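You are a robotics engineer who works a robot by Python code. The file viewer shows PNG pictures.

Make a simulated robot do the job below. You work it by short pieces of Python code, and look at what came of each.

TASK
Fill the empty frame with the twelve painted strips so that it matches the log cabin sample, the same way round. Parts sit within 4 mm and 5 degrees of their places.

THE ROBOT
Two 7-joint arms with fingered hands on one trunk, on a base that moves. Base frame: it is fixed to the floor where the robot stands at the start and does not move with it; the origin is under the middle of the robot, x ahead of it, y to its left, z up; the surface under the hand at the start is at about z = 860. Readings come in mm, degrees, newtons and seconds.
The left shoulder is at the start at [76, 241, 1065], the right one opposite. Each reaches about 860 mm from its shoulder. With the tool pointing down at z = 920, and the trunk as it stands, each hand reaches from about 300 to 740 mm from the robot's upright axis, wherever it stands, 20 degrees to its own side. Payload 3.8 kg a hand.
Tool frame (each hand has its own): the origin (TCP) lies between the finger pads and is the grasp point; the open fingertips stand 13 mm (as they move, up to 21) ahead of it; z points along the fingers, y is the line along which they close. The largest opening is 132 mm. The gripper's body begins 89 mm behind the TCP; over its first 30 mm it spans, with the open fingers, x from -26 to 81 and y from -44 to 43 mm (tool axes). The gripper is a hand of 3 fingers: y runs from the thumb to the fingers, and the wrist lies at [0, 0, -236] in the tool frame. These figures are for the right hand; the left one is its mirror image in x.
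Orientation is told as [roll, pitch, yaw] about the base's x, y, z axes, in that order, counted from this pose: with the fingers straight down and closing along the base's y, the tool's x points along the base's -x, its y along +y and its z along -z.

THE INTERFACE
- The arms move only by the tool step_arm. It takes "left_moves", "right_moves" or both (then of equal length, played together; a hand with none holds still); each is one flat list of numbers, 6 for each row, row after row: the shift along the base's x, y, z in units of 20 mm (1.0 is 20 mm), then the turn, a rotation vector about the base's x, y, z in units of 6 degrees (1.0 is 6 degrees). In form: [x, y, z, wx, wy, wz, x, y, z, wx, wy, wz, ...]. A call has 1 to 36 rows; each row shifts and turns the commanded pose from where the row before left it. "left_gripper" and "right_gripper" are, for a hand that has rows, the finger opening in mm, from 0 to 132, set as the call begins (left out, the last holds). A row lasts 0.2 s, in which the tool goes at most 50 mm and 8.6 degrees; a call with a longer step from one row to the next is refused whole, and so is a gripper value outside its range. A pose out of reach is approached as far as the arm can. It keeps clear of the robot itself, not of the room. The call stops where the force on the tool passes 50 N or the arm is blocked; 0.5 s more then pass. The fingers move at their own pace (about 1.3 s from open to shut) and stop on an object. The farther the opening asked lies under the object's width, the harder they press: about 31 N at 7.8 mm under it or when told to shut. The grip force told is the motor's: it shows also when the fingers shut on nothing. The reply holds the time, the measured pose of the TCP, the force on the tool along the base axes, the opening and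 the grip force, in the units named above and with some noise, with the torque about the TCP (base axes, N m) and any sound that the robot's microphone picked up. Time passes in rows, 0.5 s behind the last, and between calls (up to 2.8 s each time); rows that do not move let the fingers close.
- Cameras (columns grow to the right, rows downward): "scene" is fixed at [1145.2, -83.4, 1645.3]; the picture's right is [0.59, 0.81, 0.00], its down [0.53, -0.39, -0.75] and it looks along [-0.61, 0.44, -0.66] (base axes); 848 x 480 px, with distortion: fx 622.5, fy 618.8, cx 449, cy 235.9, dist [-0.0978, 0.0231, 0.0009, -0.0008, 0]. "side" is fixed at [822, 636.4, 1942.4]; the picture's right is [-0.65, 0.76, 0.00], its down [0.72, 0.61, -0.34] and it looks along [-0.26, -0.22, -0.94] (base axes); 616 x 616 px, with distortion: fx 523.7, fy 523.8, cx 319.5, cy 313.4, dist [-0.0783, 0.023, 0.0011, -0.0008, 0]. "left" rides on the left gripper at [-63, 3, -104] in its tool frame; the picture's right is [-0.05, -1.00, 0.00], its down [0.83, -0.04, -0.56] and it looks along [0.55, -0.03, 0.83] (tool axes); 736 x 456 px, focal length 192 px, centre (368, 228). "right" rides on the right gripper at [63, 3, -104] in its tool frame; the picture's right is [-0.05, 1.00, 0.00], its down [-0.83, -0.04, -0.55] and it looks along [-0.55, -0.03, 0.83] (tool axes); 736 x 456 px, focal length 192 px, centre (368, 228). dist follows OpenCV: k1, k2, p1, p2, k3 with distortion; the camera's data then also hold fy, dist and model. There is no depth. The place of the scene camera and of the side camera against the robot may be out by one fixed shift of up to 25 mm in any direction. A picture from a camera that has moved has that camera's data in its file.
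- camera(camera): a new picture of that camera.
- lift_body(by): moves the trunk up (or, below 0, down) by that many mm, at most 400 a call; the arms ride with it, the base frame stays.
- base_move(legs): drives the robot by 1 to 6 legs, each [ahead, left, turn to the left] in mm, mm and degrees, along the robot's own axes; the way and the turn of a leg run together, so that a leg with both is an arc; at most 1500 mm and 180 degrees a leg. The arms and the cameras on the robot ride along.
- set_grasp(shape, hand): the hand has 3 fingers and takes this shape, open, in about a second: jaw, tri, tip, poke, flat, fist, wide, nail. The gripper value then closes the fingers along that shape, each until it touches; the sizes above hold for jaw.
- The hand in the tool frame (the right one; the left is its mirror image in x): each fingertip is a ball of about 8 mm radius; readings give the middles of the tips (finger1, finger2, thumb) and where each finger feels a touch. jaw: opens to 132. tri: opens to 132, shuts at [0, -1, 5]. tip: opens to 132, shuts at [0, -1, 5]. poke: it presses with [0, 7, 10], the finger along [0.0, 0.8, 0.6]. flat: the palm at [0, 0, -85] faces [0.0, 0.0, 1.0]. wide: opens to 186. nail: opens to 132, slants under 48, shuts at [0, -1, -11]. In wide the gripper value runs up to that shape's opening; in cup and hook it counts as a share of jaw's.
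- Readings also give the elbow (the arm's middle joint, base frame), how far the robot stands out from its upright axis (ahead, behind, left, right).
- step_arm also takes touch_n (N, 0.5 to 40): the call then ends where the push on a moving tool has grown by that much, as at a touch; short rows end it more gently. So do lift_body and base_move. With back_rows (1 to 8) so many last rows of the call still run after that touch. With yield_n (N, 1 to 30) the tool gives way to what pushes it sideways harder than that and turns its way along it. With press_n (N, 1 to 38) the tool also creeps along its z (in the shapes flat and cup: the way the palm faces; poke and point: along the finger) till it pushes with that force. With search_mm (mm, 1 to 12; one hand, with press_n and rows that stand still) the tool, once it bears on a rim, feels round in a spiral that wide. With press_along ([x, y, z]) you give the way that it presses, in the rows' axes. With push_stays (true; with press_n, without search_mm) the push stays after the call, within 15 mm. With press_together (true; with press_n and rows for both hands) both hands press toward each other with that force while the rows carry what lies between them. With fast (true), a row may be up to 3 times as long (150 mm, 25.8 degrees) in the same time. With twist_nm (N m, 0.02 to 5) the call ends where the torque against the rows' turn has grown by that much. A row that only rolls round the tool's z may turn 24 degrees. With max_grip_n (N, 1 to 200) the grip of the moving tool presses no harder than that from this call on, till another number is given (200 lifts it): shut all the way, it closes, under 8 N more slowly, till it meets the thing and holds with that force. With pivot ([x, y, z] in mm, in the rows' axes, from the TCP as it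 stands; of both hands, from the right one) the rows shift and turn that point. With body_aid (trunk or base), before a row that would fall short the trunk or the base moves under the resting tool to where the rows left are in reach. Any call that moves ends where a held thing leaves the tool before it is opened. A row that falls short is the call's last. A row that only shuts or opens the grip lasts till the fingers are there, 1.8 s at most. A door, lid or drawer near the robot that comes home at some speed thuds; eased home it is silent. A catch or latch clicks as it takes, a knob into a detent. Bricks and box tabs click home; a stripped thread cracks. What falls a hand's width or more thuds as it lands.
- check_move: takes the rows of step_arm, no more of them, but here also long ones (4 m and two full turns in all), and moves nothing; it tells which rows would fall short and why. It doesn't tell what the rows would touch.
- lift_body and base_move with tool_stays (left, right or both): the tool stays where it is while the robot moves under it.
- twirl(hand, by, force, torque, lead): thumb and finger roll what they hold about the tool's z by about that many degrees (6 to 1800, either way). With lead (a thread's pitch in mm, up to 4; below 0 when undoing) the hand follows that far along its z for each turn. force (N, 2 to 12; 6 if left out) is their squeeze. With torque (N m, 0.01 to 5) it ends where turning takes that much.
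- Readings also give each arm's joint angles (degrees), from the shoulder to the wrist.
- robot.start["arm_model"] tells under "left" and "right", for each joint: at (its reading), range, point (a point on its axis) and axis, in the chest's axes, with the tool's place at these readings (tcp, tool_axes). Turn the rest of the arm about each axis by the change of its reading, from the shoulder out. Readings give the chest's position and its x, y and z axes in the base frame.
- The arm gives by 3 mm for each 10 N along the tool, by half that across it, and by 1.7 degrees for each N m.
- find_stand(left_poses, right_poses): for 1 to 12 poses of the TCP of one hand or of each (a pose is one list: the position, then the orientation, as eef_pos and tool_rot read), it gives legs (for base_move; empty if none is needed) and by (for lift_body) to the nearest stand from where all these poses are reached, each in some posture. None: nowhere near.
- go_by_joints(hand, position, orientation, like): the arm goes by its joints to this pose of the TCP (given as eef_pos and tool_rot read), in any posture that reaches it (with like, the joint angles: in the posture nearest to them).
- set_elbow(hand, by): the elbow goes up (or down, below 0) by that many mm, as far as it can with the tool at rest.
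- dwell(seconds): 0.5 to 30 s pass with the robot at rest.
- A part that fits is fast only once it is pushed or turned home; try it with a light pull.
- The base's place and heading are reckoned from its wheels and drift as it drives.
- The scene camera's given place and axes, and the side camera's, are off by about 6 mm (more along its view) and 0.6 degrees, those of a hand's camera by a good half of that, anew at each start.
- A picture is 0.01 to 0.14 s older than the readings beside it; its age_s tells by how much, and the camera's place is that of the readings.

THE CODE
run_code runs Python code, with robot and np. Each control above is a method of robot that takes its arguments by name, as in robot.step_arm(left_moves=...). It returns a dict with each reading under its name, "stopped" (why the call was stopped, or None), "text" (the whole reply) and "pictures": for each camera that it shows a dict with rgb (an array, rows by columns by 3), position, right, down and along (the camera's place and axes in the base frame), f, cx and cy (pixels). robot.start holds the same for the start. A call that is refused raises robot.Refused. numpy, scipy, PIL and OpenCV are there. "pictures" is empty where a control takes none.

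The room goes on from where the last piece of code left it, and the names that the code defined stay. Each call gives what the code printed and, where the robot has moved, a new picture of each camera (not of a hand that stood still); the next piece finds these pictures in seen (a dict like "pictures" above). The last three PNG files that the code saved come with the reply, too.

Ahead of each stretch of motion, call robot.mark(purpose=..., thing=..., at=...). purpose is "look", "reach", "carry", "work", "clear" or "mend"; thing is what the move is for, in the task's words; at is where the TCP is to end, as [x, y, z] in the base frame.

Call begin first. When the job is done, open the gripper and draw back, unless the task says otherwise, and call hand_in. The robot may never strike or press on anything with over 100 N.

Request:
begin()

```text
The code runs in /workdir/runs/start0.
time: 0.0
left_eef_pos: [334.4, 447.4, 1194.2]
left_tool_rot: [0.0, -0.1, -0.1]
left_ft_force: [1.0, 0.2, 0.2]
left_torque: [-0.01, 0.0, 0.0]
left_width: 131.7
left_grasp_force: 0.0
left_shape: jaw
left_fingertips: [[-12.2, 73.8, 4.2], [12.1, 74.4, 5.5], [0.4, -75.3, 3.7]]
left_joint angles: [51.2, 135.7, -0.3, 85.9, -46.2, 115.2, -79.0]
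left_elbow: [76.1, 474.6, 1289.3]
right_eef_pos: [434.1, 66.7, 1119.0]
right_tool_rot: [-0.1, 0.0, -0.2]
right_ft_force: [-0.3, -0.8, 0.4]
right_torque: [0.04, 0.03, 0.0]
right_width: 132.0
right_grasp_force: 0.0
right_shape: jaw
right_fingertips: [[12.3, 74.6, 6.0], [-12.2, 74.7, 5.7], [0.7, -75.1, 3.9]]
right_joint angles: [137.9, 28.2, -56.5, 74.1, 107.4, -115.2, -5.6]
right_elbow: [379.2, -192.9, 1222.3]
trunk travel left (down, up): [-375.0, 107.0]
robot x, y, heading: [-0.3, 2.8, -0.0]
stands out: [478.0, 280.0, 550.0, 298.0]
chest position: [41.3, 0.8, 1074.4]
chest axes: [[0.8929, 0.0, -0.4503], [0.0, 1.0, 0.0], [0.4503, 0.0, 0.8929]]
at 0 s; pictures: scene, right, left, side
```

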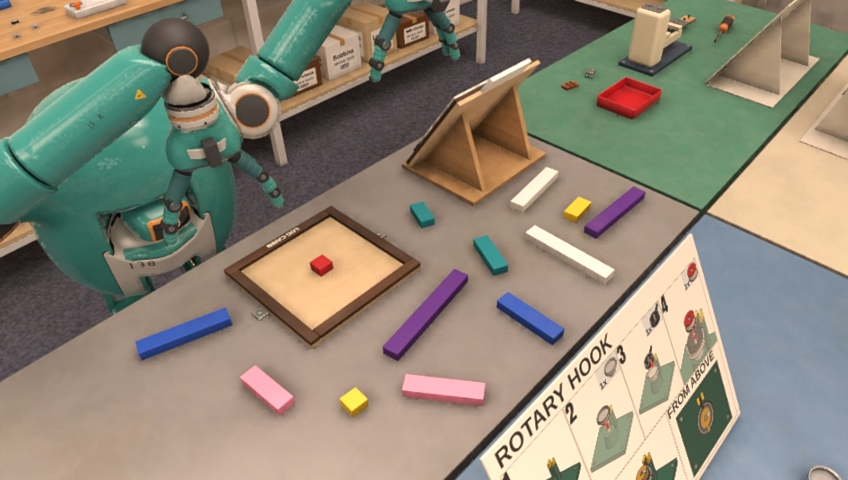

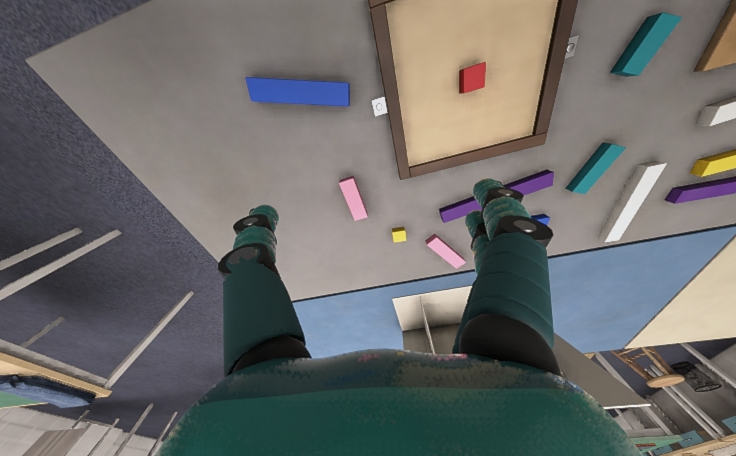

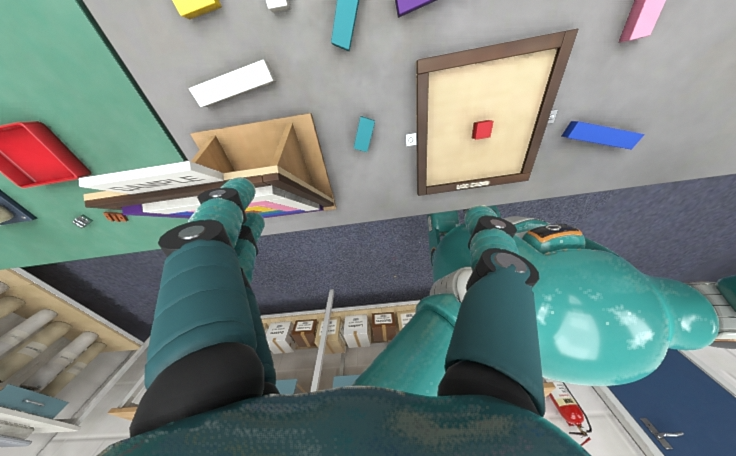

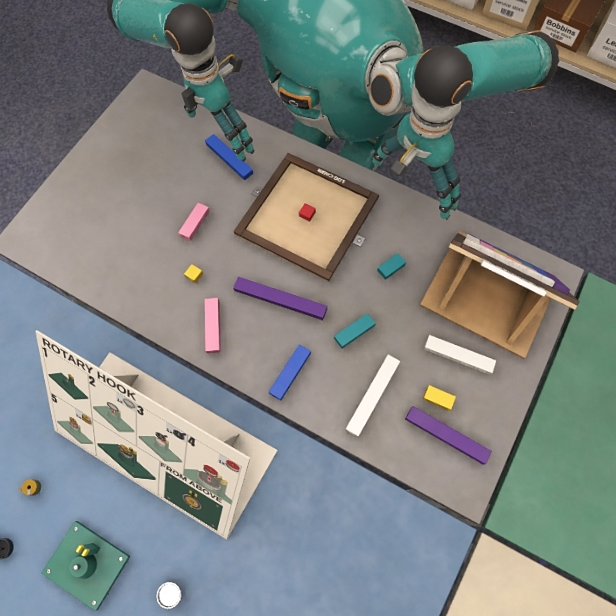

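```python
import numpy as np, cv2, os, json
from PIL import Image
S=robot.start
print(S.keys())
for k,v in S['pictures'].items():
    print(k,{a:(b if a!='rgb' else b.shape) for a,b in v.items()})
print(S['arm_model'])
print(os.getcwd(), os.listdir('.'))
def save(img,name,scale=1,crop=None):
    if crop: img=img[crop[1]:crop[3],crop[0]:crop[2]]
    if scale!=1: img=cv2.resize(img,None,fx=scale,fy=scale,interpolation=cv2.INTER_CUBIC)
    Image.fromarray(img).save(name)
P0=S['pictures']
save(P0['side']['rgb'],'a.png',3,(150,120,600,490))
save(P0['scene']['rgb'],'b.png',2.5,(110,40,680,440))
save(P0['left']['rgb'],'c.png',4,(60,90,380,260))
```

```text
dict_keys(['stopped', 'text', 'time', 'left_eef_pos', 'left_tool_rot', 'left_ft_force', 'left_torque', 'left_width', 'left_grasp_force', 'left_shape', 'left_fingertips', 'left_joint angles', 'left_elbow', 'right_eef_pos', 'right_tool_rot', 'right_ft_force', 'right_torque', 'right_width', 'right_grasp_force', 'right_shape', 'right_fingertips', 'right_joint angles', 'right_elbow', 'trunk travel left (down, up)', 'robot x, y, heading', 'stands out', 'chest position', 'chest axes', 'pictures', 'arm_model'])
scene {'position': array([1145.2,  -83.4, 1645.3]), 'right': array([0.5876, 0.8091, 0.    ]), 'down': array([ 0.5308, -0.3855, -0.7548]), 'along': array([-0.6107,  0.4435, -0.656 ]), 'f': 622.5, 'cx': 449.0, 'cy': 235.9, 'fy': 618.8, 'dist': array([-0.0978,  0.0231,  0.0009, -0.0008,  0.    ]), 'model': 'radial', 'age_s': 0.113, 'rgb': (480, 848, 3)}
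right {'position': array([ 370.5,   72.3, 1221.4]), 'right': array([ 5.340e-02,  9.985e-01, -2.000e-04]), 'down': array([ 0.8306, -0.0444,  0.5551]), 'along': array([ 0.5544, -0.0298, -0.8318]), 'f': 192.3, 'cx': 368.0, 'cy': 228.0, 'age_s': 0.028, 'rgb': (456, 736, 3)}
left {'position': array([ 398.1,  450.2, 1300.3]), 'right': array([ 5.170e-02, -9.987e-01,  9.000e-04]), 'down': array([-0.8308, -0.0424,  0.555 ]), 'along': array([-0.5541, -0.0294, -0.8319]), 'f': 192.3, 'cx': 368.0, 'cy': 228.0, 'age_s': 0.022, 'rgb': (456, 736, 3)}
side {'position': array([ 822. ,  636.4, 1942.4]), 'right': array([-0.647 ,  0.7625,  0.    ]), 'down': array([ 0.7164,  0.608 , -0.3421]), 'along': array([-0.2609, -0.2214, -0.9396]), 'f': 523.7, 'cx': 319.5, 'cy': 313.4, 'fy': 523.8, 'dist': array([-0.0783,  0.023 ,  0.0011, -0.0008,  0.    ]), 'model': 'radial', 'age_s': 0.096, 'rgb': (616, 616, 3)}
{'left': {'at': [51.15, 135.74, -0.27, 85.85, -46.24, 115.16, -79.02], 'range': [[-66.0, 170.0], [-23.0, 147.0], [-147.0, 147.0], [2.0, 144.0], [-164.0, 164.0], [-115.0, 115.0], [-172.0, 172.0]], 'point': [[20.0, 173.9, 0.0], [35.9, 240.7, 7.3], [-0.1, 313.3, 60.1], [-65.5, 475.9, 205.2], [-20.5, 482.1, 294.0], [101.3, 447.3, 451.8], [126.1, 447.3, 402.7]], 'axis': [[0.0, -0.9553, -0.2955], [0.6272, -0.2302, 0.744], [0.3722, -0.7506, -0.546], [0.6812, 0.6204, -0.3886], [-0.6019, 0.1724, -0.7798], [0.1701, 0.9817, 0.0858], [-0.4503, 0.0, 0.8929]], 'slides': [False, False, False, False, False, False, False], 'tcp': [207.8, 447.3, 240.8], 'tool_axes': [[-0.8929, 0.0001, -0.4503], [0.0001, 1.0, 0.0], [0.4503, 0.0, -0.8929]]}, 'right': {'at': [137.94, 28.17, -56.55, 74.14, 107.38, -115.17, -5.56], 'range': [[-66.0, 170.0], [-23.0, 147.0], [-147.0, 147.0], [2.0, 144.0], [-164.0, 164.0], [-115.0, 115.0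], [-172.0, 172.0]], 'point': [[20.0, -173.9, 0.0], [33.7, -232.4, 34.0], [97.3, -229.2, 106.7], [236.8, -194.2, 283.2], [247.3, -115.0, 342.8], [224.7, 67.2, 428.0], [249.5, 67.2, 378.8]], 'axis': [[0.0, -0.9553, 0.2955], [0.7424, -0.198, -0.64], [0.6577, 0.0334, 0.7525], [-0.6897, -0.3749, 0.6195], [-0.1116, 0.9004, 0.4206], [0.8888, -0.0989, 0.4475], [0.4498, 0.0007, -0.8931]], 'slides': [False, False, False, False, False, False, False], 'tcp': [331.0, 67.3, 216.9], 'tool_axes': [[-0.8931, 0.0021, -0.4498], [0.0015, 1.0, 0.0015], [0.4498, 0.0007, -0.8931]]}}
/workdir/runs/start0 ['now.json', '.link', '.new', '.mark', '.shown', 'printed.txt', 'pics']
at 0 s; pictures: a.png, b.png, c.png
```

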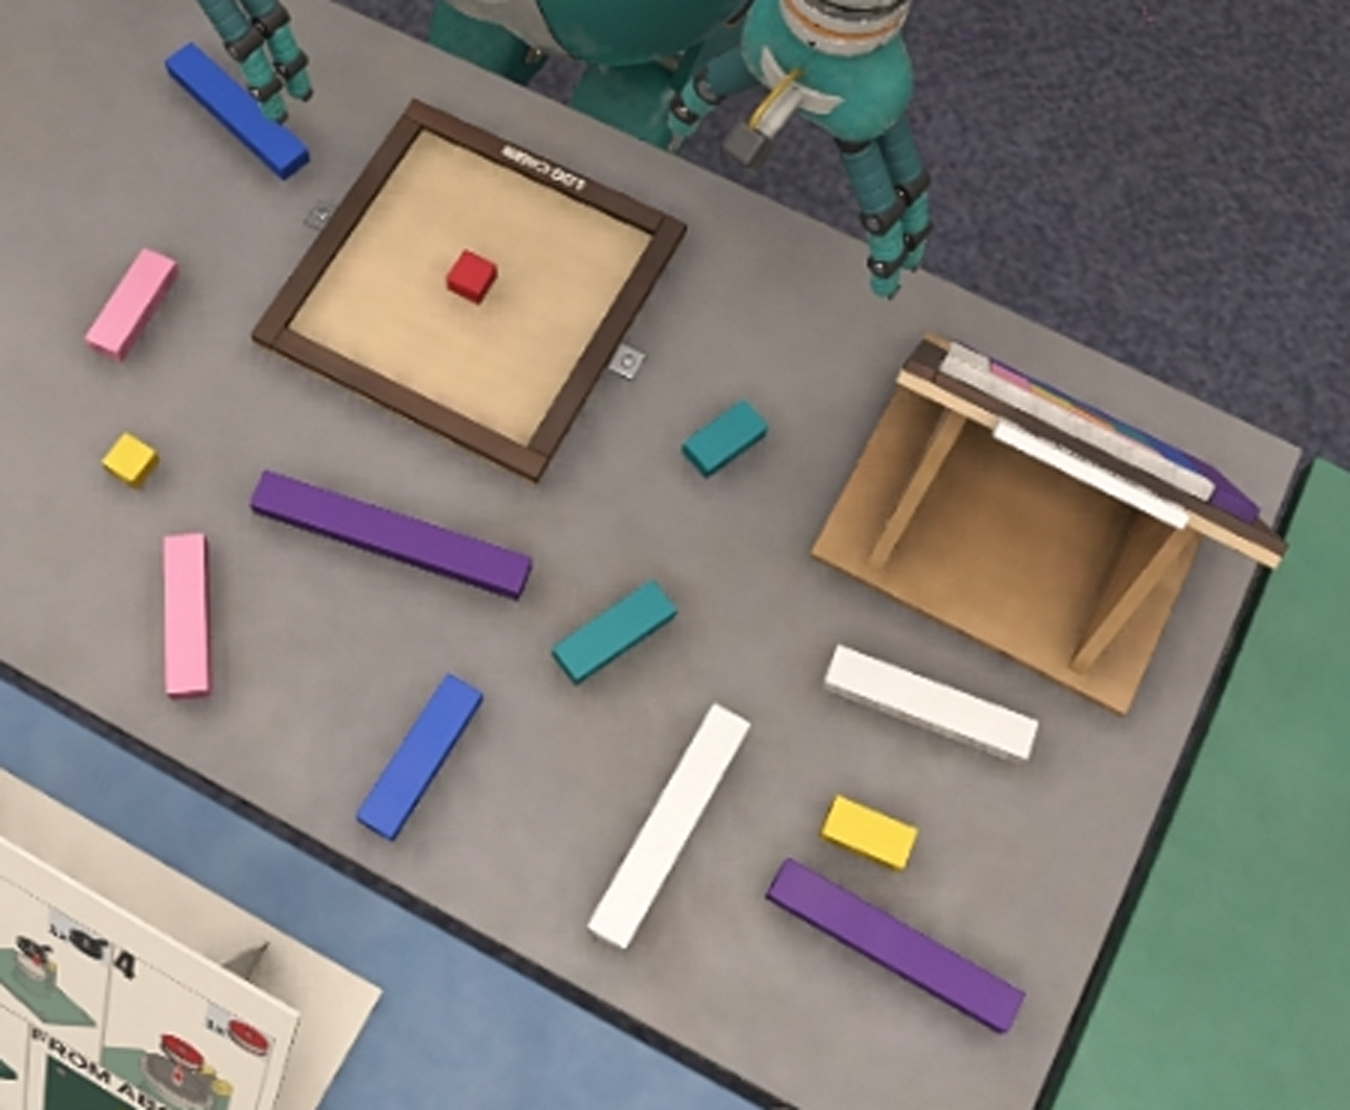

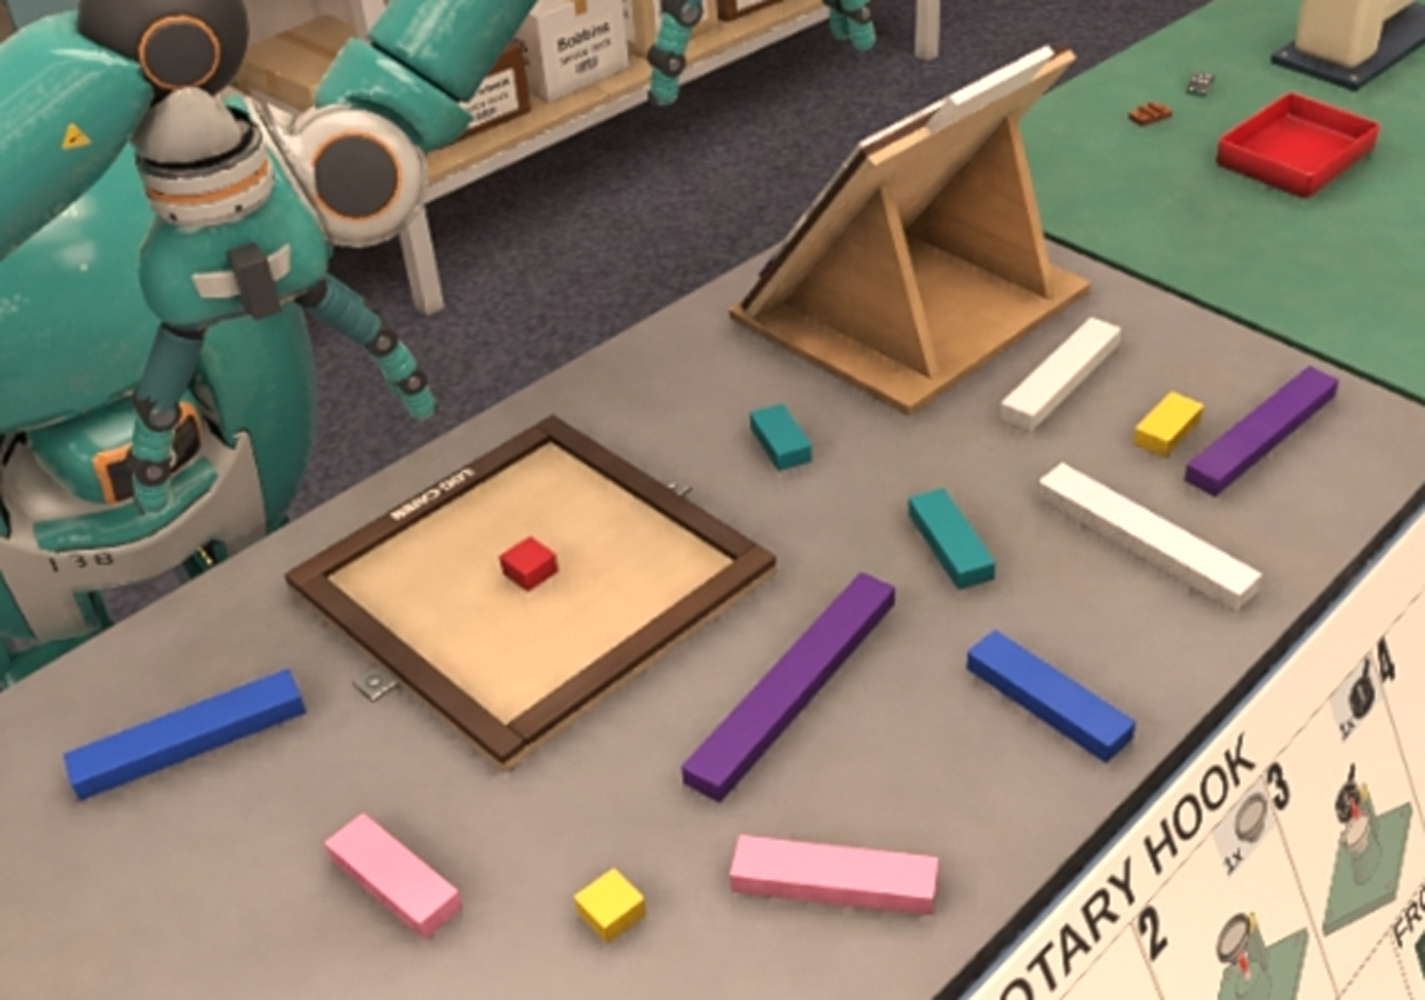

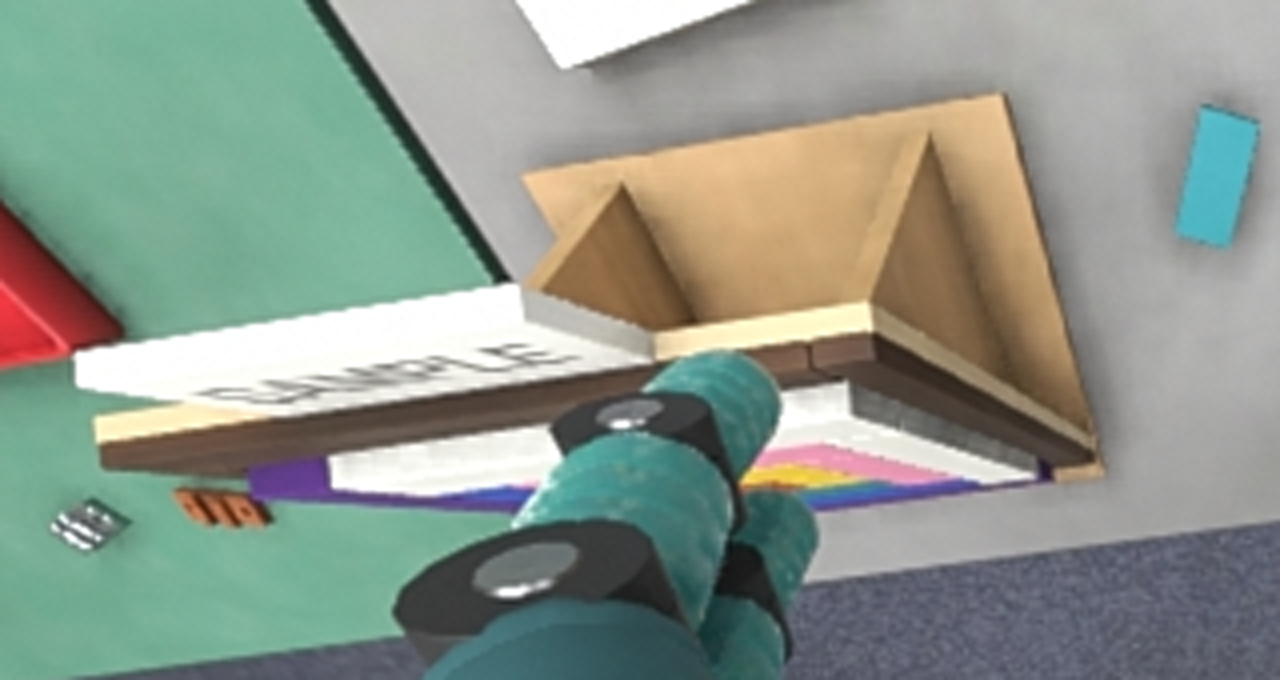

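```python
from scipy.spatial.transform import Rotation as Rot
def grab(name,n=4):
    ims=[];c=None
    for i in range(n):
        r=robot.camera(camera=name)
        c=r['pictures'][name]; ims.append(c['rgb'].astype(np.float32))
    c=dict(c); c['rgb']=np.clip(np.mean(ims,0)+.5,0,255).astype(np.uint8); c['imf']=np.mean(ims,0)
    c['read']={k:v for k,v in r.items() if k not in('pictures','text')}
    return c
def camR(c):
    R=np.array([c['right'],c['down'],c['along']],float)
    u,s,vt=np.linalg.svd(R); return u@vt
def proj(c,P):
    P=np.atleast_2d(np.array(P,float))
    q=(P-c['position'])@camR(c).T
    x=q[:,0]/q[:,2]; y=q[:,1]/q[:,2]
    if 'dist' in c:
        k1,k2,p1,p2,k3=c['dist']; r2=x*x+y*y; d=1+k1*r2+k2*r2*r2+k3*r2**3
        x,y=x*d+2*p1*x*y+p2*(r2+2*x*x), y*d+p1*(r2+2*y*y)+2*p2*x*y
    return np.c_[c['f']*x+c['cx'],c.get('fy',c['f'])*y+c['cy']]
def ray(c,uv):
    uv=np.atleast_2d(np.array(uv,float))
    K=np.array([[c['f'],0,c['cx']],[0,c.get('fy',c['f']),c['cy']],[0,0,1]])
    d=np.array(c.get('dist',np.zeros(5)),float)
    n=cv2.undistortPointsIter(uv.reshape(-1,1,2),K,d,None,None,(3,50,1e-9)).reshape(-1,2)
    v=np.c_[n,np.ones(len(n))]@camR(c)
    return v/np.linalg.norm(v,axis=1)[:,None]
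def onz(c,uv,z):
    v=ray(c,uv); t=(z-c['position'][2])/v[:,2]
    return c['position']+v*t[:,None]
def tri(obs):
    A=np.zeros((3,3));b=np.zeros(3)
    for c,uv in obs:
        v=ray(c,uv)[0]; M=np.eye(3)-np.outer(v,v); A+=M; b+=M@c['position']
    p=np.linalg.solve(A,b)
    return p,[float(np.linalg.norm(proj(c,p)[0]-uv)) for c,uv in obs]
def ortho(c,z,x0,x1,y0,y1,s=2,key='rgb'):
    # picture: up=+x, right=-y (as robot sees)
    xs=np.arange(x1,x0,-1/s); ys=np.arange(y1,y0,-1/s)
    X,Y=np.meshgrid(xs,ys,indexing='ij')
    P=np.c_[X.ravel(),Y.ravel(),np.full(X.size,z)]
    uv=proj(c,P).astype(np.float32)
    behind=((P-c['position'])@c['along'])<1
    uv[behind]=-100
    return cv2.remap(c[key],uv[:,0].reshape(X.shape),uv[:,1].reshape(X.shape),cv2.INTER_CUBIC)
C0={n:grab(n,6) for n in ['side','scene','left','right']}
print(C0['left']['read'])
for n in ['side','scene']:
    Image.fromarray(ortho(C0[n],875,230,800,-180,720,1.5)).save(n+'_o.png')
Image.fromarray(np.hstack([ortho(C0['right'],875,230,800,-180,720,1),ortho(C0['left'],875,230,800,-180,720,1)])).save('h_o.png')
```

```text
{'stopped': None, 'taken': ''}
at 0 s; pictures: side_o.png, scene_o.png, h_o.png
```

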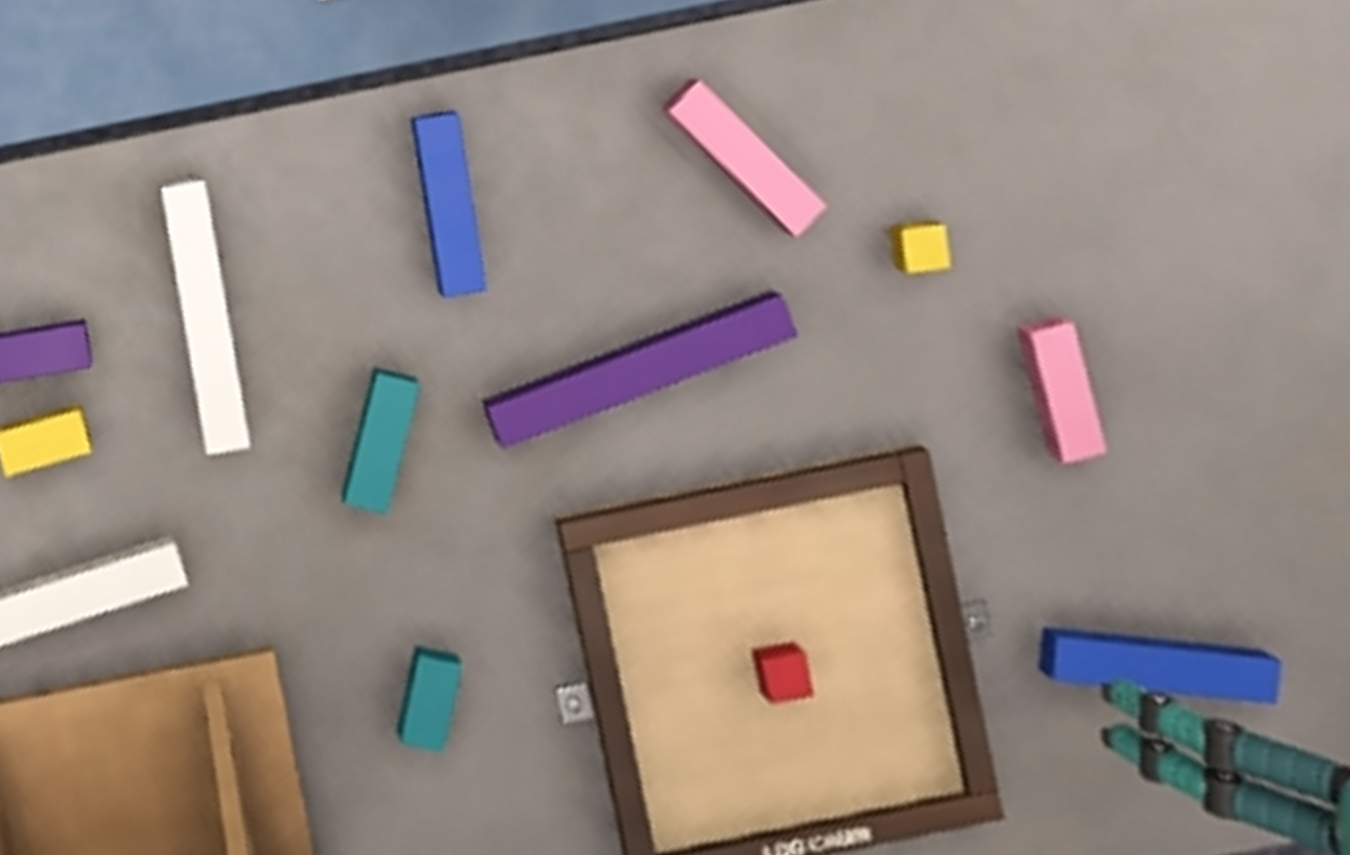

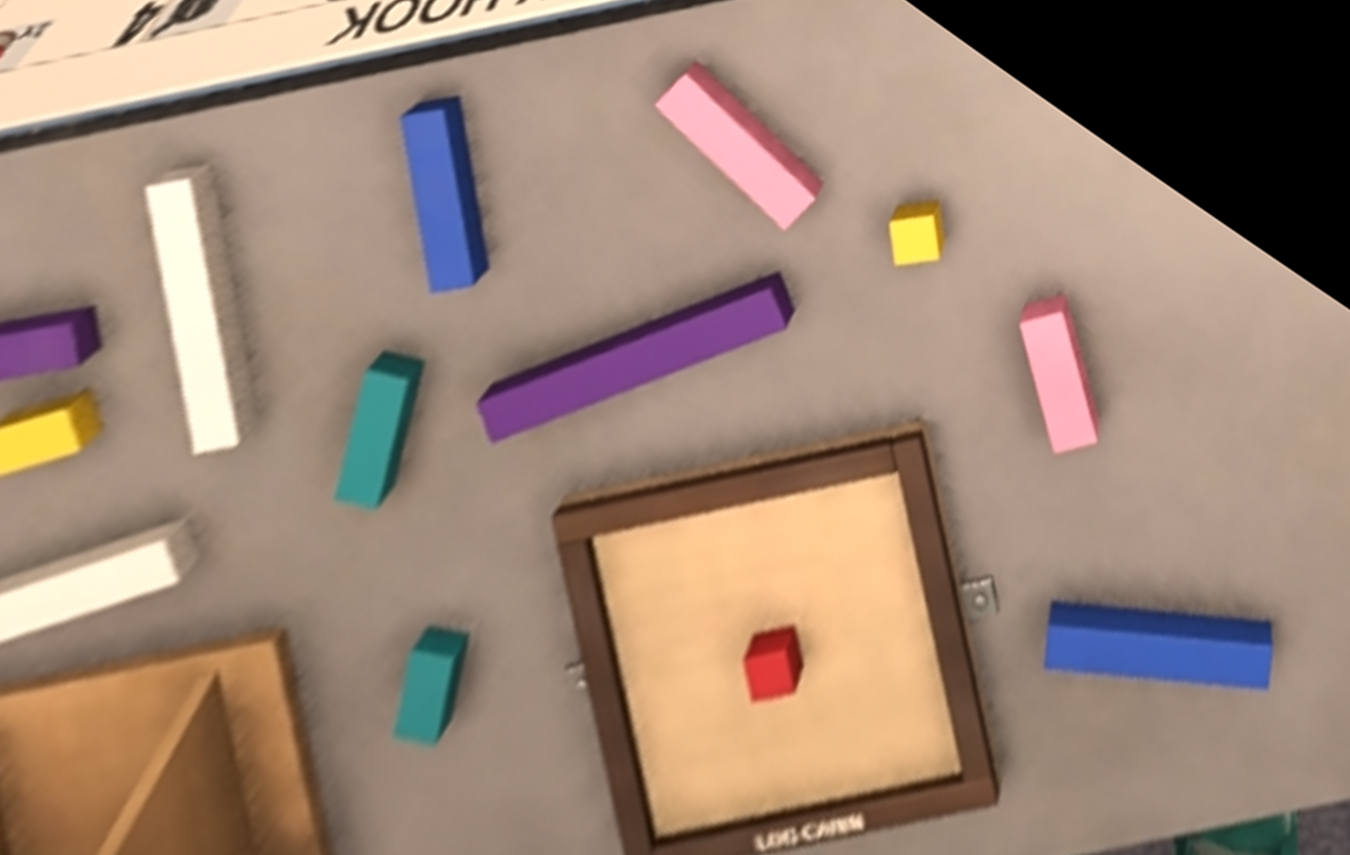

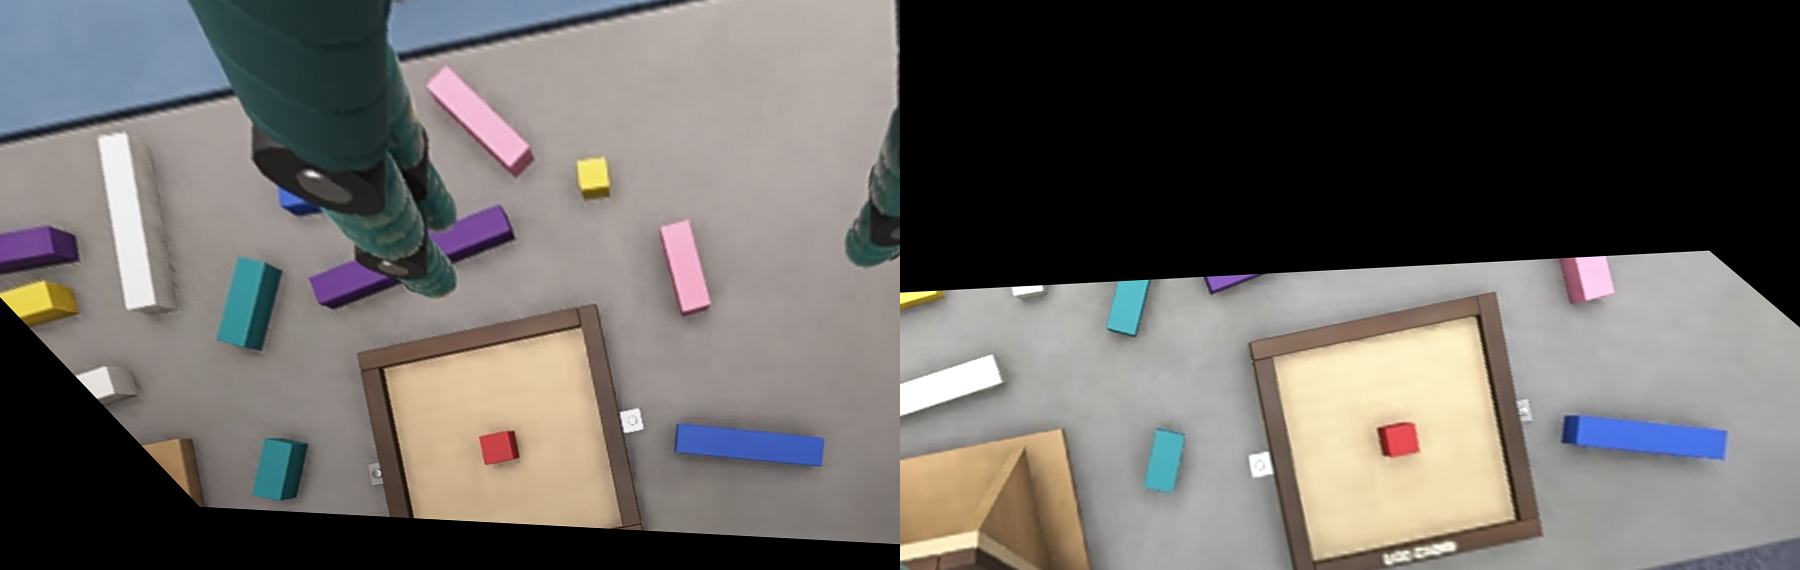

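```python
for i in range(4):
    r=robot.camera(camera='right'); c=r['pictures']['right']; print(c['position'],c['right'],c['along'],c['age_s'],r['text'][:300], c['rgb'][100,100])
for i in range(2):
    r=robot.camera(camera='left'); c=r['pictures']['left']; print(c['position'],c['right'],c['along'],c['age_s'])
print(open('now.json').read()[:600] if False else '')
Image.fromarray(ortho(C0['side'],878,130,800,-180,920,1.5)).save('side_o.png')
Image.fromarray(ortho(C0['scene'],878,130,800,-180,920,1.5)).save('scene_o.png')
save(C0['side']['rgb'],'a.png',8,(440,220,590,320))
```

```text
[ 370.5   72.3 1221.4] [ 5.340e-02  9.985e-01 -2.000e-04] [ 0.5544 -0.0298 -0.8318] 0.028 taken [137 129 127]
[ 370.5   72.3 1221.4] [ 5.340e-02  9.985e-01 -2.000e-04] [ 0.5544 -0.0298 -0.8318] 0.028 taken [143 137 133]
[ 370.5   72.3 1221.4] [ 5.340e-02  9.985e-01 -2.000e-04] [ 0.5544 -0.0298 -0.8318] 0.028 taken [154 147 144]
[ 370.5   72.3 1221.4] [ 5.340e-02  9.985e-01 -2.000e-04] [ 0.5544 -0.0298 -0.8318] 0.028 taken [144 137 134]
[ 398.1  450.2 1300.3] [ 5.170e-02 -9.987e-01  9.000e-04] [-0.5541 -0.0294 -0.8319] 0.022
[ 398.1  450.2 1300.3] [ 5.170e-02 -9.987e-01  9.000e-04] [-0.5541 -0.0294 -0.8319] 0.022
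at 0 s; pictures: side_o.png, scene_o.png, a.png
```

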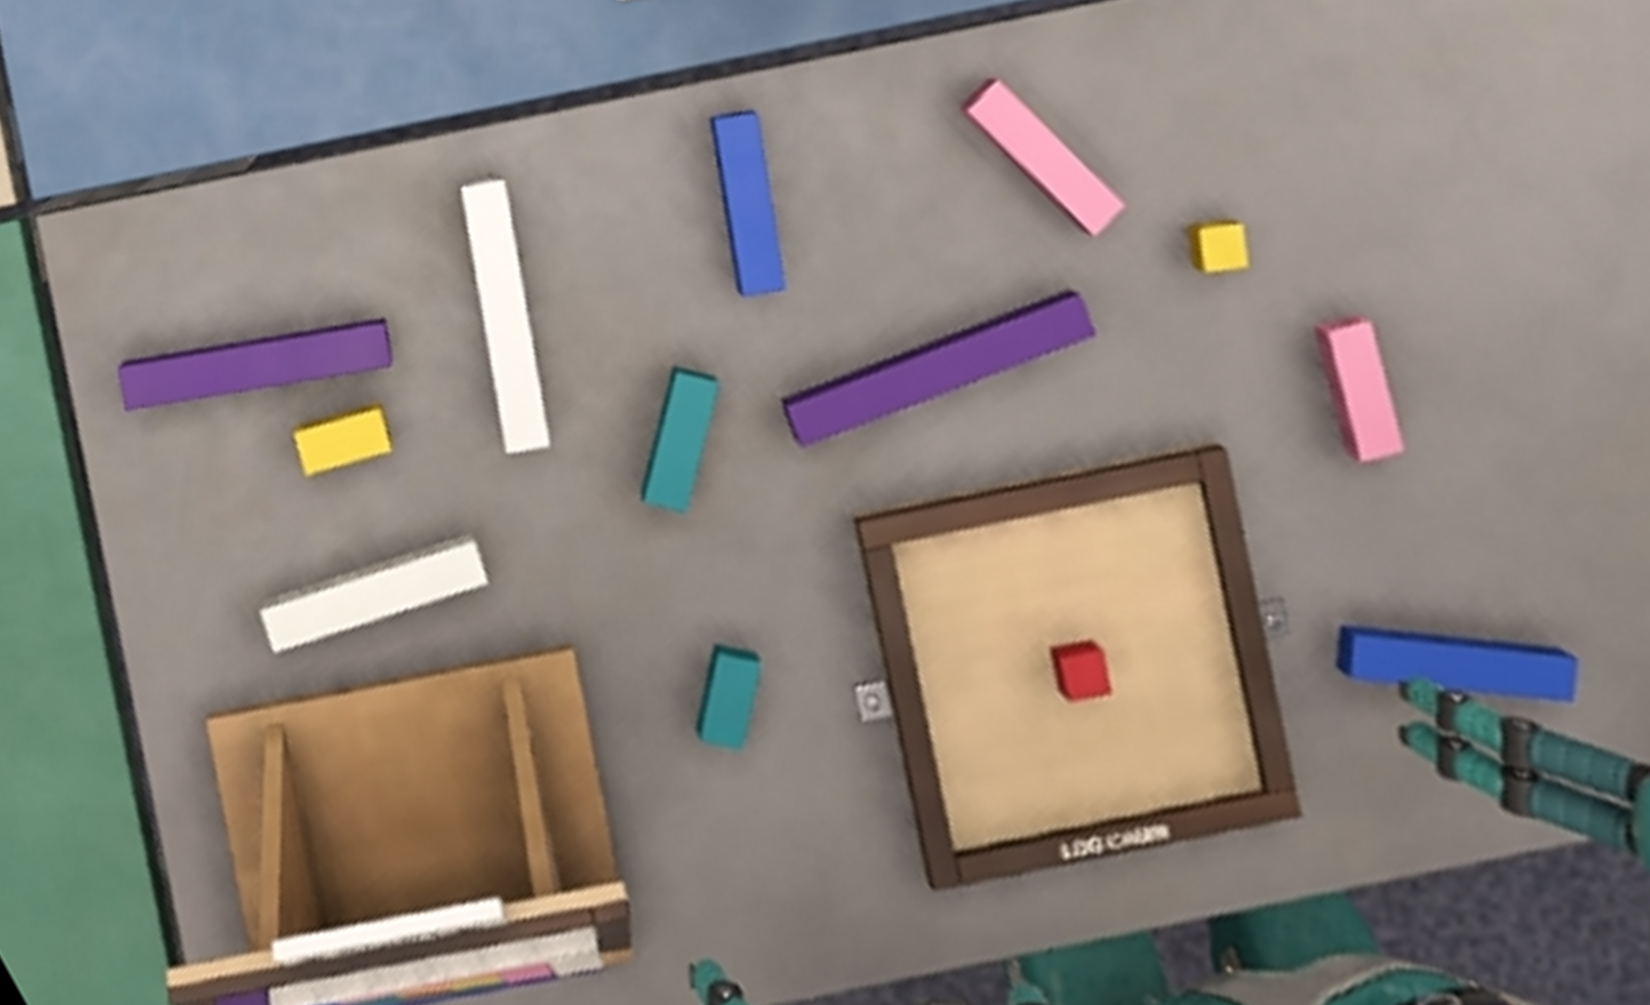

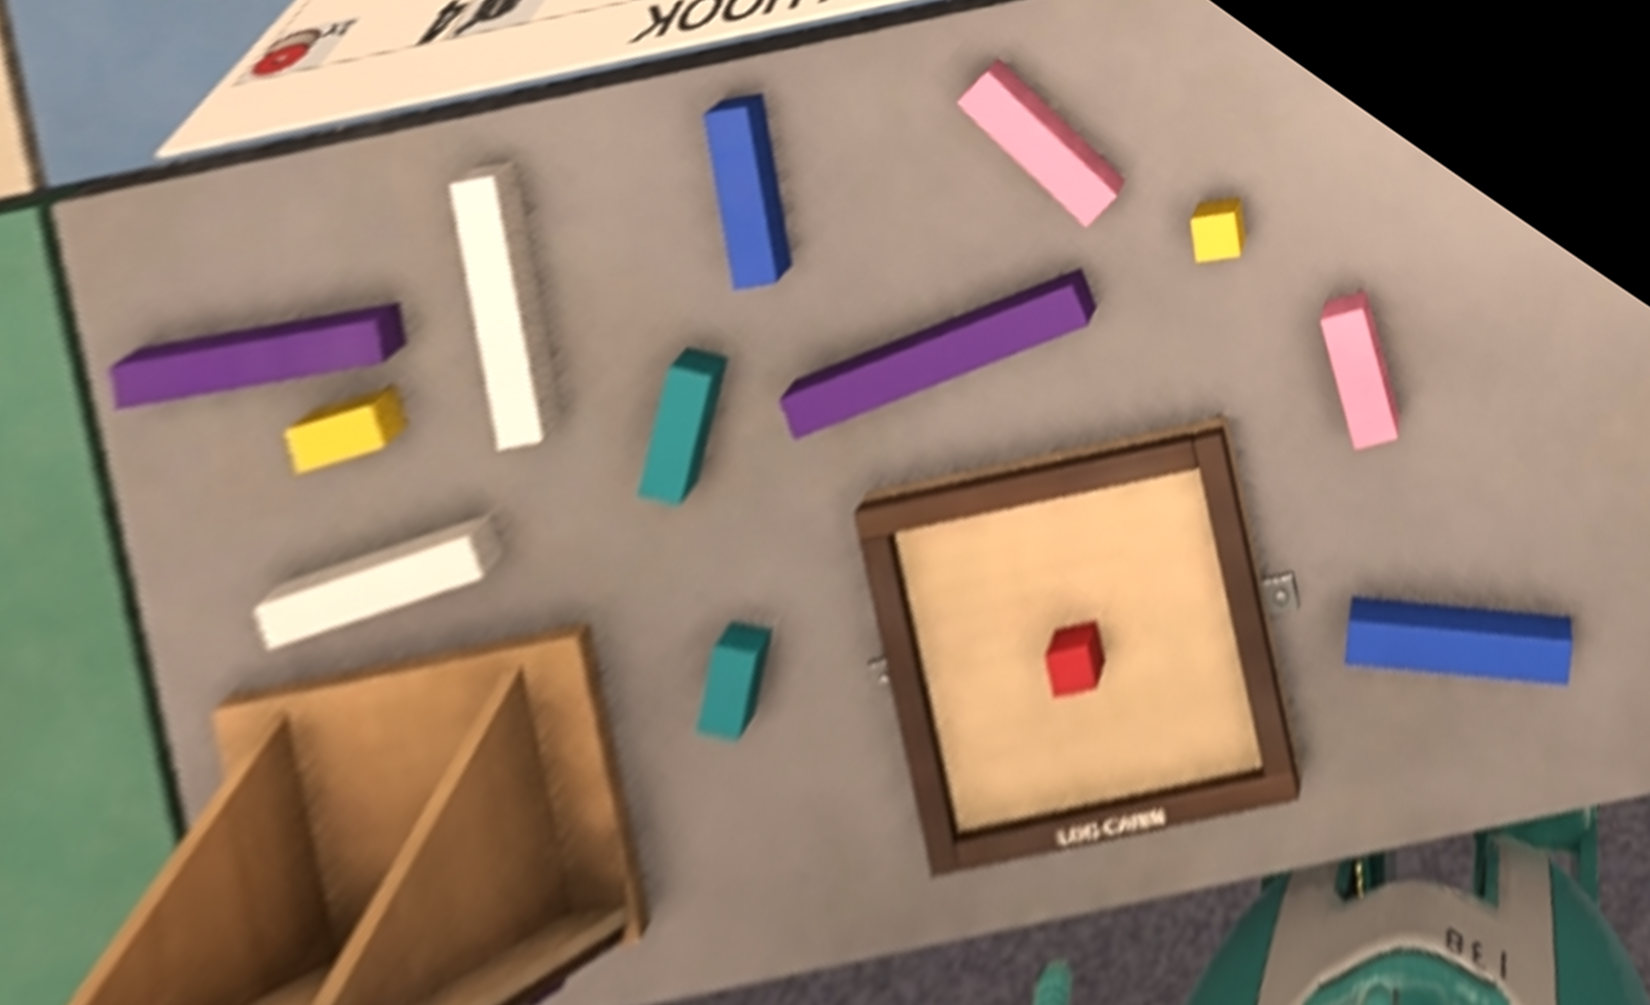

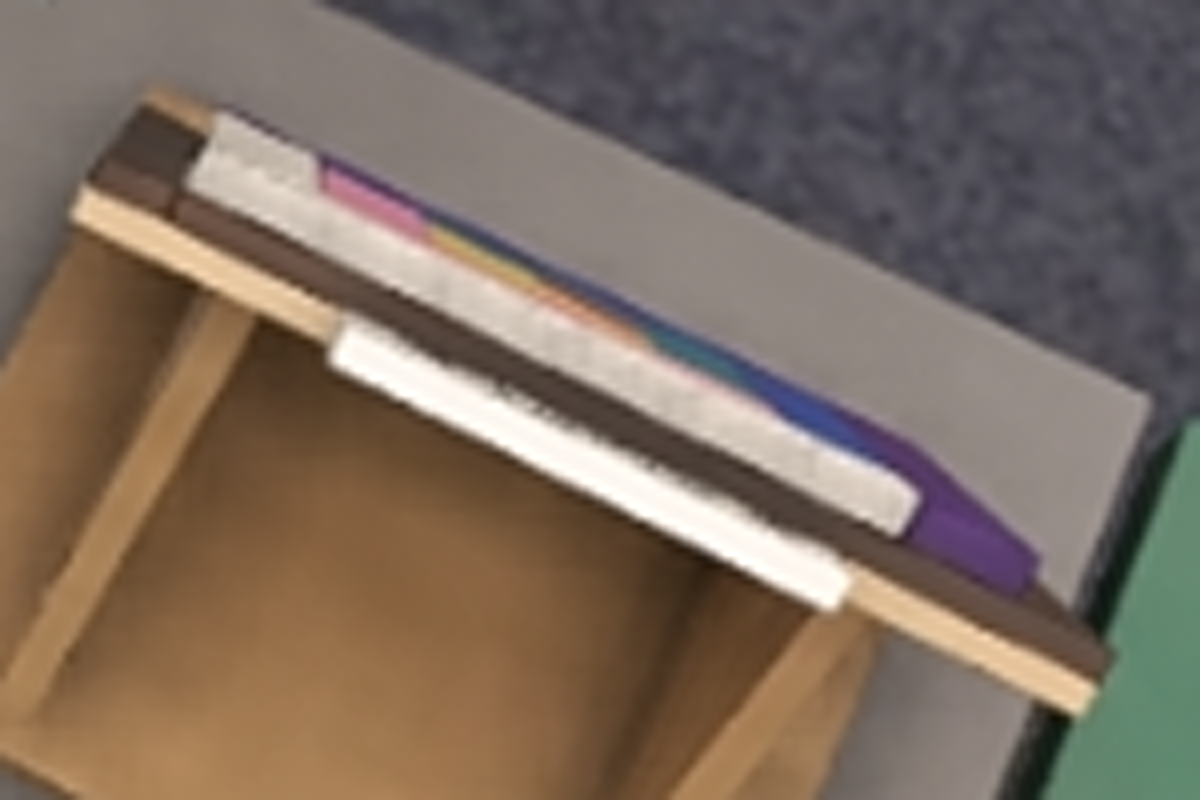

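```python
from scipy.optimize import least_squares
from scipy.ndimage import map_coordinates, gaussian_filter1d
import pickle
def e2(u,v): return np.array([800-v/1.5, 920-u/1.5])
ends={'P6':((123,387),(387,345)),'Y2':((301,452),(386,430)),'W5':((267,631),(482,565)),'W6':((484,185),(528,449)),'T2':((736,655),(719,745)),'T3':((695,378),(663,507)),'B4':((733,118),(762,292)),'P7':((793,425),(1088,317)),'K4':((985,96),(1110,220)),'Y1':((1222,226),(1226,270)),'K3':((1350,325),(1382,456)),'B5':((1354,655),(1577,680))}
init={}
for k,(a,b) in ends.items():
    a=e2(*a);b=e2(*b);d=a-b
    init[k]=[*((a+b)/2),np.degrees(np.arctan2(d[1],d[0]))]
    print(k,np.round(init[k],1),round(np.linalg.norm(d),1))
# hand-picked points for a first bundle: top-face centres
def oc(z,s,x1,y1): return lambda u,v: np.array([x1-v/s,y1-u/s,z])
o_f=oc(878,1.5,800,920); o_h=oc(875,1,800,720)
pts={'side':{'K3':(1366,390),'B5':(1465,668),'T2':(728,700),'T3':(679,442),'Y1':(1224,248),'K4':(1047,158),'W6':(506,317),'R1':(1085,674),'P6':(255,366),'W5':(375,598),'B4':(747,205)},
'scene':{'K3':(1359,381),'B5':(1459,652),'T2':(727,693),'T3':(675,435),'Y1':(1215,237),'K4':(1037,160),'W6':(496,313),'R1':(1072,674),'P6':(246,364),'W5':(369,592),'B4':(741,199)},
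'right':{'K3':(685,263),'B5':(751,445),'T2':(273,468),'T3':(243,302),'Y1':(593,173),'K4':(479,115),'W6':(128,221),'R1':(496,449)},
'left':{'B5':(752,437),'T2':(266,460),'R1':(503,440)}}
for k in pts['side']:
    ob=[(C0[n],proj(C0[n],o_f(*pts[n][k]))[0]) for n in ('side','scene')]
    p,e=tri(ob); s=f"{k} fixed {np.round(p,1)} {np.round(e,1)}"
    if k in pts['left']:
        ob=[(C0[n],proj(C0[n],o_h(*pts[n][k]))[0]) for n in ('right','left')]
        p,e=tri(ob); s+=f" hands {np.round(p,1)} {np.round(e,1)}"
    if k in pts['right']: s+=f" right {o_h(*pts['right'][k])}"
    print(s)
```

```text
P6 [556. 750.  99.] 178.2
Y2 [506.  691.  104.5] 58.5
W5 [401.3 670.3 107.1] 149.9
W6 [588.7 582.7   9.5] 178.4
T2 [333.3 435.  -10.7] 61.1
T3 [505.  467.3 -13.9] 88.6
B4 [663.3 421.7   9.5] 117.6
P7 [552.7 293.  110.1] 209.4
K4 [694.7 221.7  45.2] 117.4
Y1 [634.7 104.    5.2] 29.5
K3 [539.7   9.3  13.7] 89.9
B5 [355.  -57.   83.6] 149.6
K3 fixed [543.   12.4 878.7] [1.4 2.2] right [537.  35. 875.]
B5 fixed [357.2 -54.6 875.1] [1.8 2.7] hands [359.1 -30.9 876. ] [3.4 2.6] right [355. -31. 875.]
T2 fixed [334.7 435.6 877. ] [0.8 1. ] hands [335.1 454.2 867.8] [4.7 2.1] right [332. 447. 875.]
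T3 fixed [507.9 468.8 878.7] [1.2 1.4] right [498. 477. 875.]
Y1 fixed [638.6 107.8 879.7] [1.9 3. ] right [627. 127. 875.]
K4 fixed [696.4 225.4 885.1] [0.5 0.7] right [685. 241. 875.]
W6 fixed [592.2 584.2 883. ] [1.3 1.5] right [579. 592. 875.]
R1 fixed [356.3 201.6 886. ] [1.  1.3] hands [356.  220.7 881.8] [4.3 2.8] right [351. 224. 875.]
P6 fixed [559.  750.4 882.7] [1. 1.]
W5 fixed [404.7 671.2 880.4] [1.2 1.3]
B4 fixed [666.  423.8 880.1] [1.3 1.6]
at 0 s; pictures: none, as the robot has not moved
```

```python
NU={'R1':1,'Y1':1,'Y2':2,'T2':2,'T3':3,'K3':3,'K4':4,'B4':4,'B5':5,'W5':5,'W6':6,'P6':6,'P7':7}
def corr(c,d):
    """d: dpos(3), rotvec deg(3), both in the camera's axes"""
    R=camR(c); n=dict(c)
    n['position']=np.array(c['position'])+d[:3]@R
    R2=(R.T@Rot.from_rotvec(np.radians(d[3:6])).as_matrix()).T
    n['right'],n['down'],n['along']=R2
    return n
def Rz(a):
    a=np.radians(a); return np.array([[np.cos(a),-np.sin(a),0],[np.sin(a),np.cos(a),0],[0,0,1]])
# first: point bundle
names=list(pts['side'])
obsP=[]
for n in pts:
    for k,uv in pts[n].items():
        obsP.append((n,k,proj(C0[n],(o_f if n in('side','scene') else o_h)(*uv))[0]))
cn=['side','scene','left','right']
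def unp(x):
    cams={}
    for i,n in enumerate(cn):
        c=dict(C0[n])
        if i<2: c['position']=c['position']+x[24:27]
        cams[n]=corr(c,x[6*i:6*i+6])
    return cams,{k:np.array([x[28+2*i],x[29+2*i],x[27]+(6 if k=='R1' else 0)]) for i,k in enumerate(names)}
def f(x):
    cams,P=unp(x); r=[]
    for n,k,uv in obsP: r+=list((proj(cams[n],P[k])[0]-uv)/0.7)
    for i in range(4):
        s=(4,.4) if i<2 else (2,.25)
        r+=list(x[6*i:6*i+3]/s[0])+list(x[6*i+3:6*i+6]/s[1])
    r+=list(x[24:27]/15)
    return np.array(r)
x0=np.r_[np.zeros(27),878,np.concatenate([o_f(*pts['side'][k])[:2] for k in names])]
so=least_squares(f,x0); print(np.round(so.x[:28],2)); cams1,P1=unp(so.x)
print({k:np.round(v,1) for k,v in P1.items()}); print(np.round(so.fun[:2*len(obsP)]*.7,1))
xb=so.x.copy()
```

```text
[-2.3000e-01  2.8000e-01 -1.5000e-01 -1.1000e-01  0.0000e+00 -4.0000e-02
  6.5000e-01 -4.0000e-02  1.6100e+00  2.6000e-01 -3.0000e-02  3.8000e-01
 -9.3000e-01  1.2000e+00  2.1800e+00 -2.4000e-01 -1.5000e-01  0.0000e+00
 -1.0100e+00  2.7400e+00  1.6000e-01 -2.0000e-01  1.8000e-01  2.7000e-01
 -3.2000e+00  1.8060e+01 -1.3740e+01  8.7222e+02]
{'K3': array([541.7,  34.1, 872.2]), 'B5': array([358.4, -31.4, 872.2]), 'T2': array([335.9, 454.6, 872.2]), 'T3': array([506.5, 487. , 872.2]), 'Y1': array([636.3, 128.4, 872.2]), 'K4': array([691.9, 244.8, 872.2]), 'W6': array([589. , 603.6, 872.2]), 'R1': array([355.1, 222.8, 878.2]), 'P6': array([556.6, 768.9, 872.2]), 'W5': array([403.7, 689.5, 872.2]), 'B4': array([663.7, 442.4, 872.2])}
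[-0.1  0.1 -0.2  0.1 -0.3 -0.3 -0.4 -0.3 -0.3  0.5  0.8 -0.9  0.4  0.3
  0.5 -0.1  0.1  0.1  0.   0.3 -0.4 -0.   0.3  0.1 -0.2 -0.7  0.5 -0.1
 -0.3 -0.5 -0.5 -0.5  0.4  1.5 -0.4 -0.1  0.5  0.6 -0.2  0.1 -0.3 -0.1
  0.1 -0.5 -0.4 -0.5  0.   0.1  0.3  0.   0.5  0.7  0.2  0.5  0.5 -0.9
 -0.2  0.2 -1.   0.2  0.2 -0.1  0.6 -0.1 -0.9  0.5]
at 0 s; pictures: none, as the robot has not moved
```

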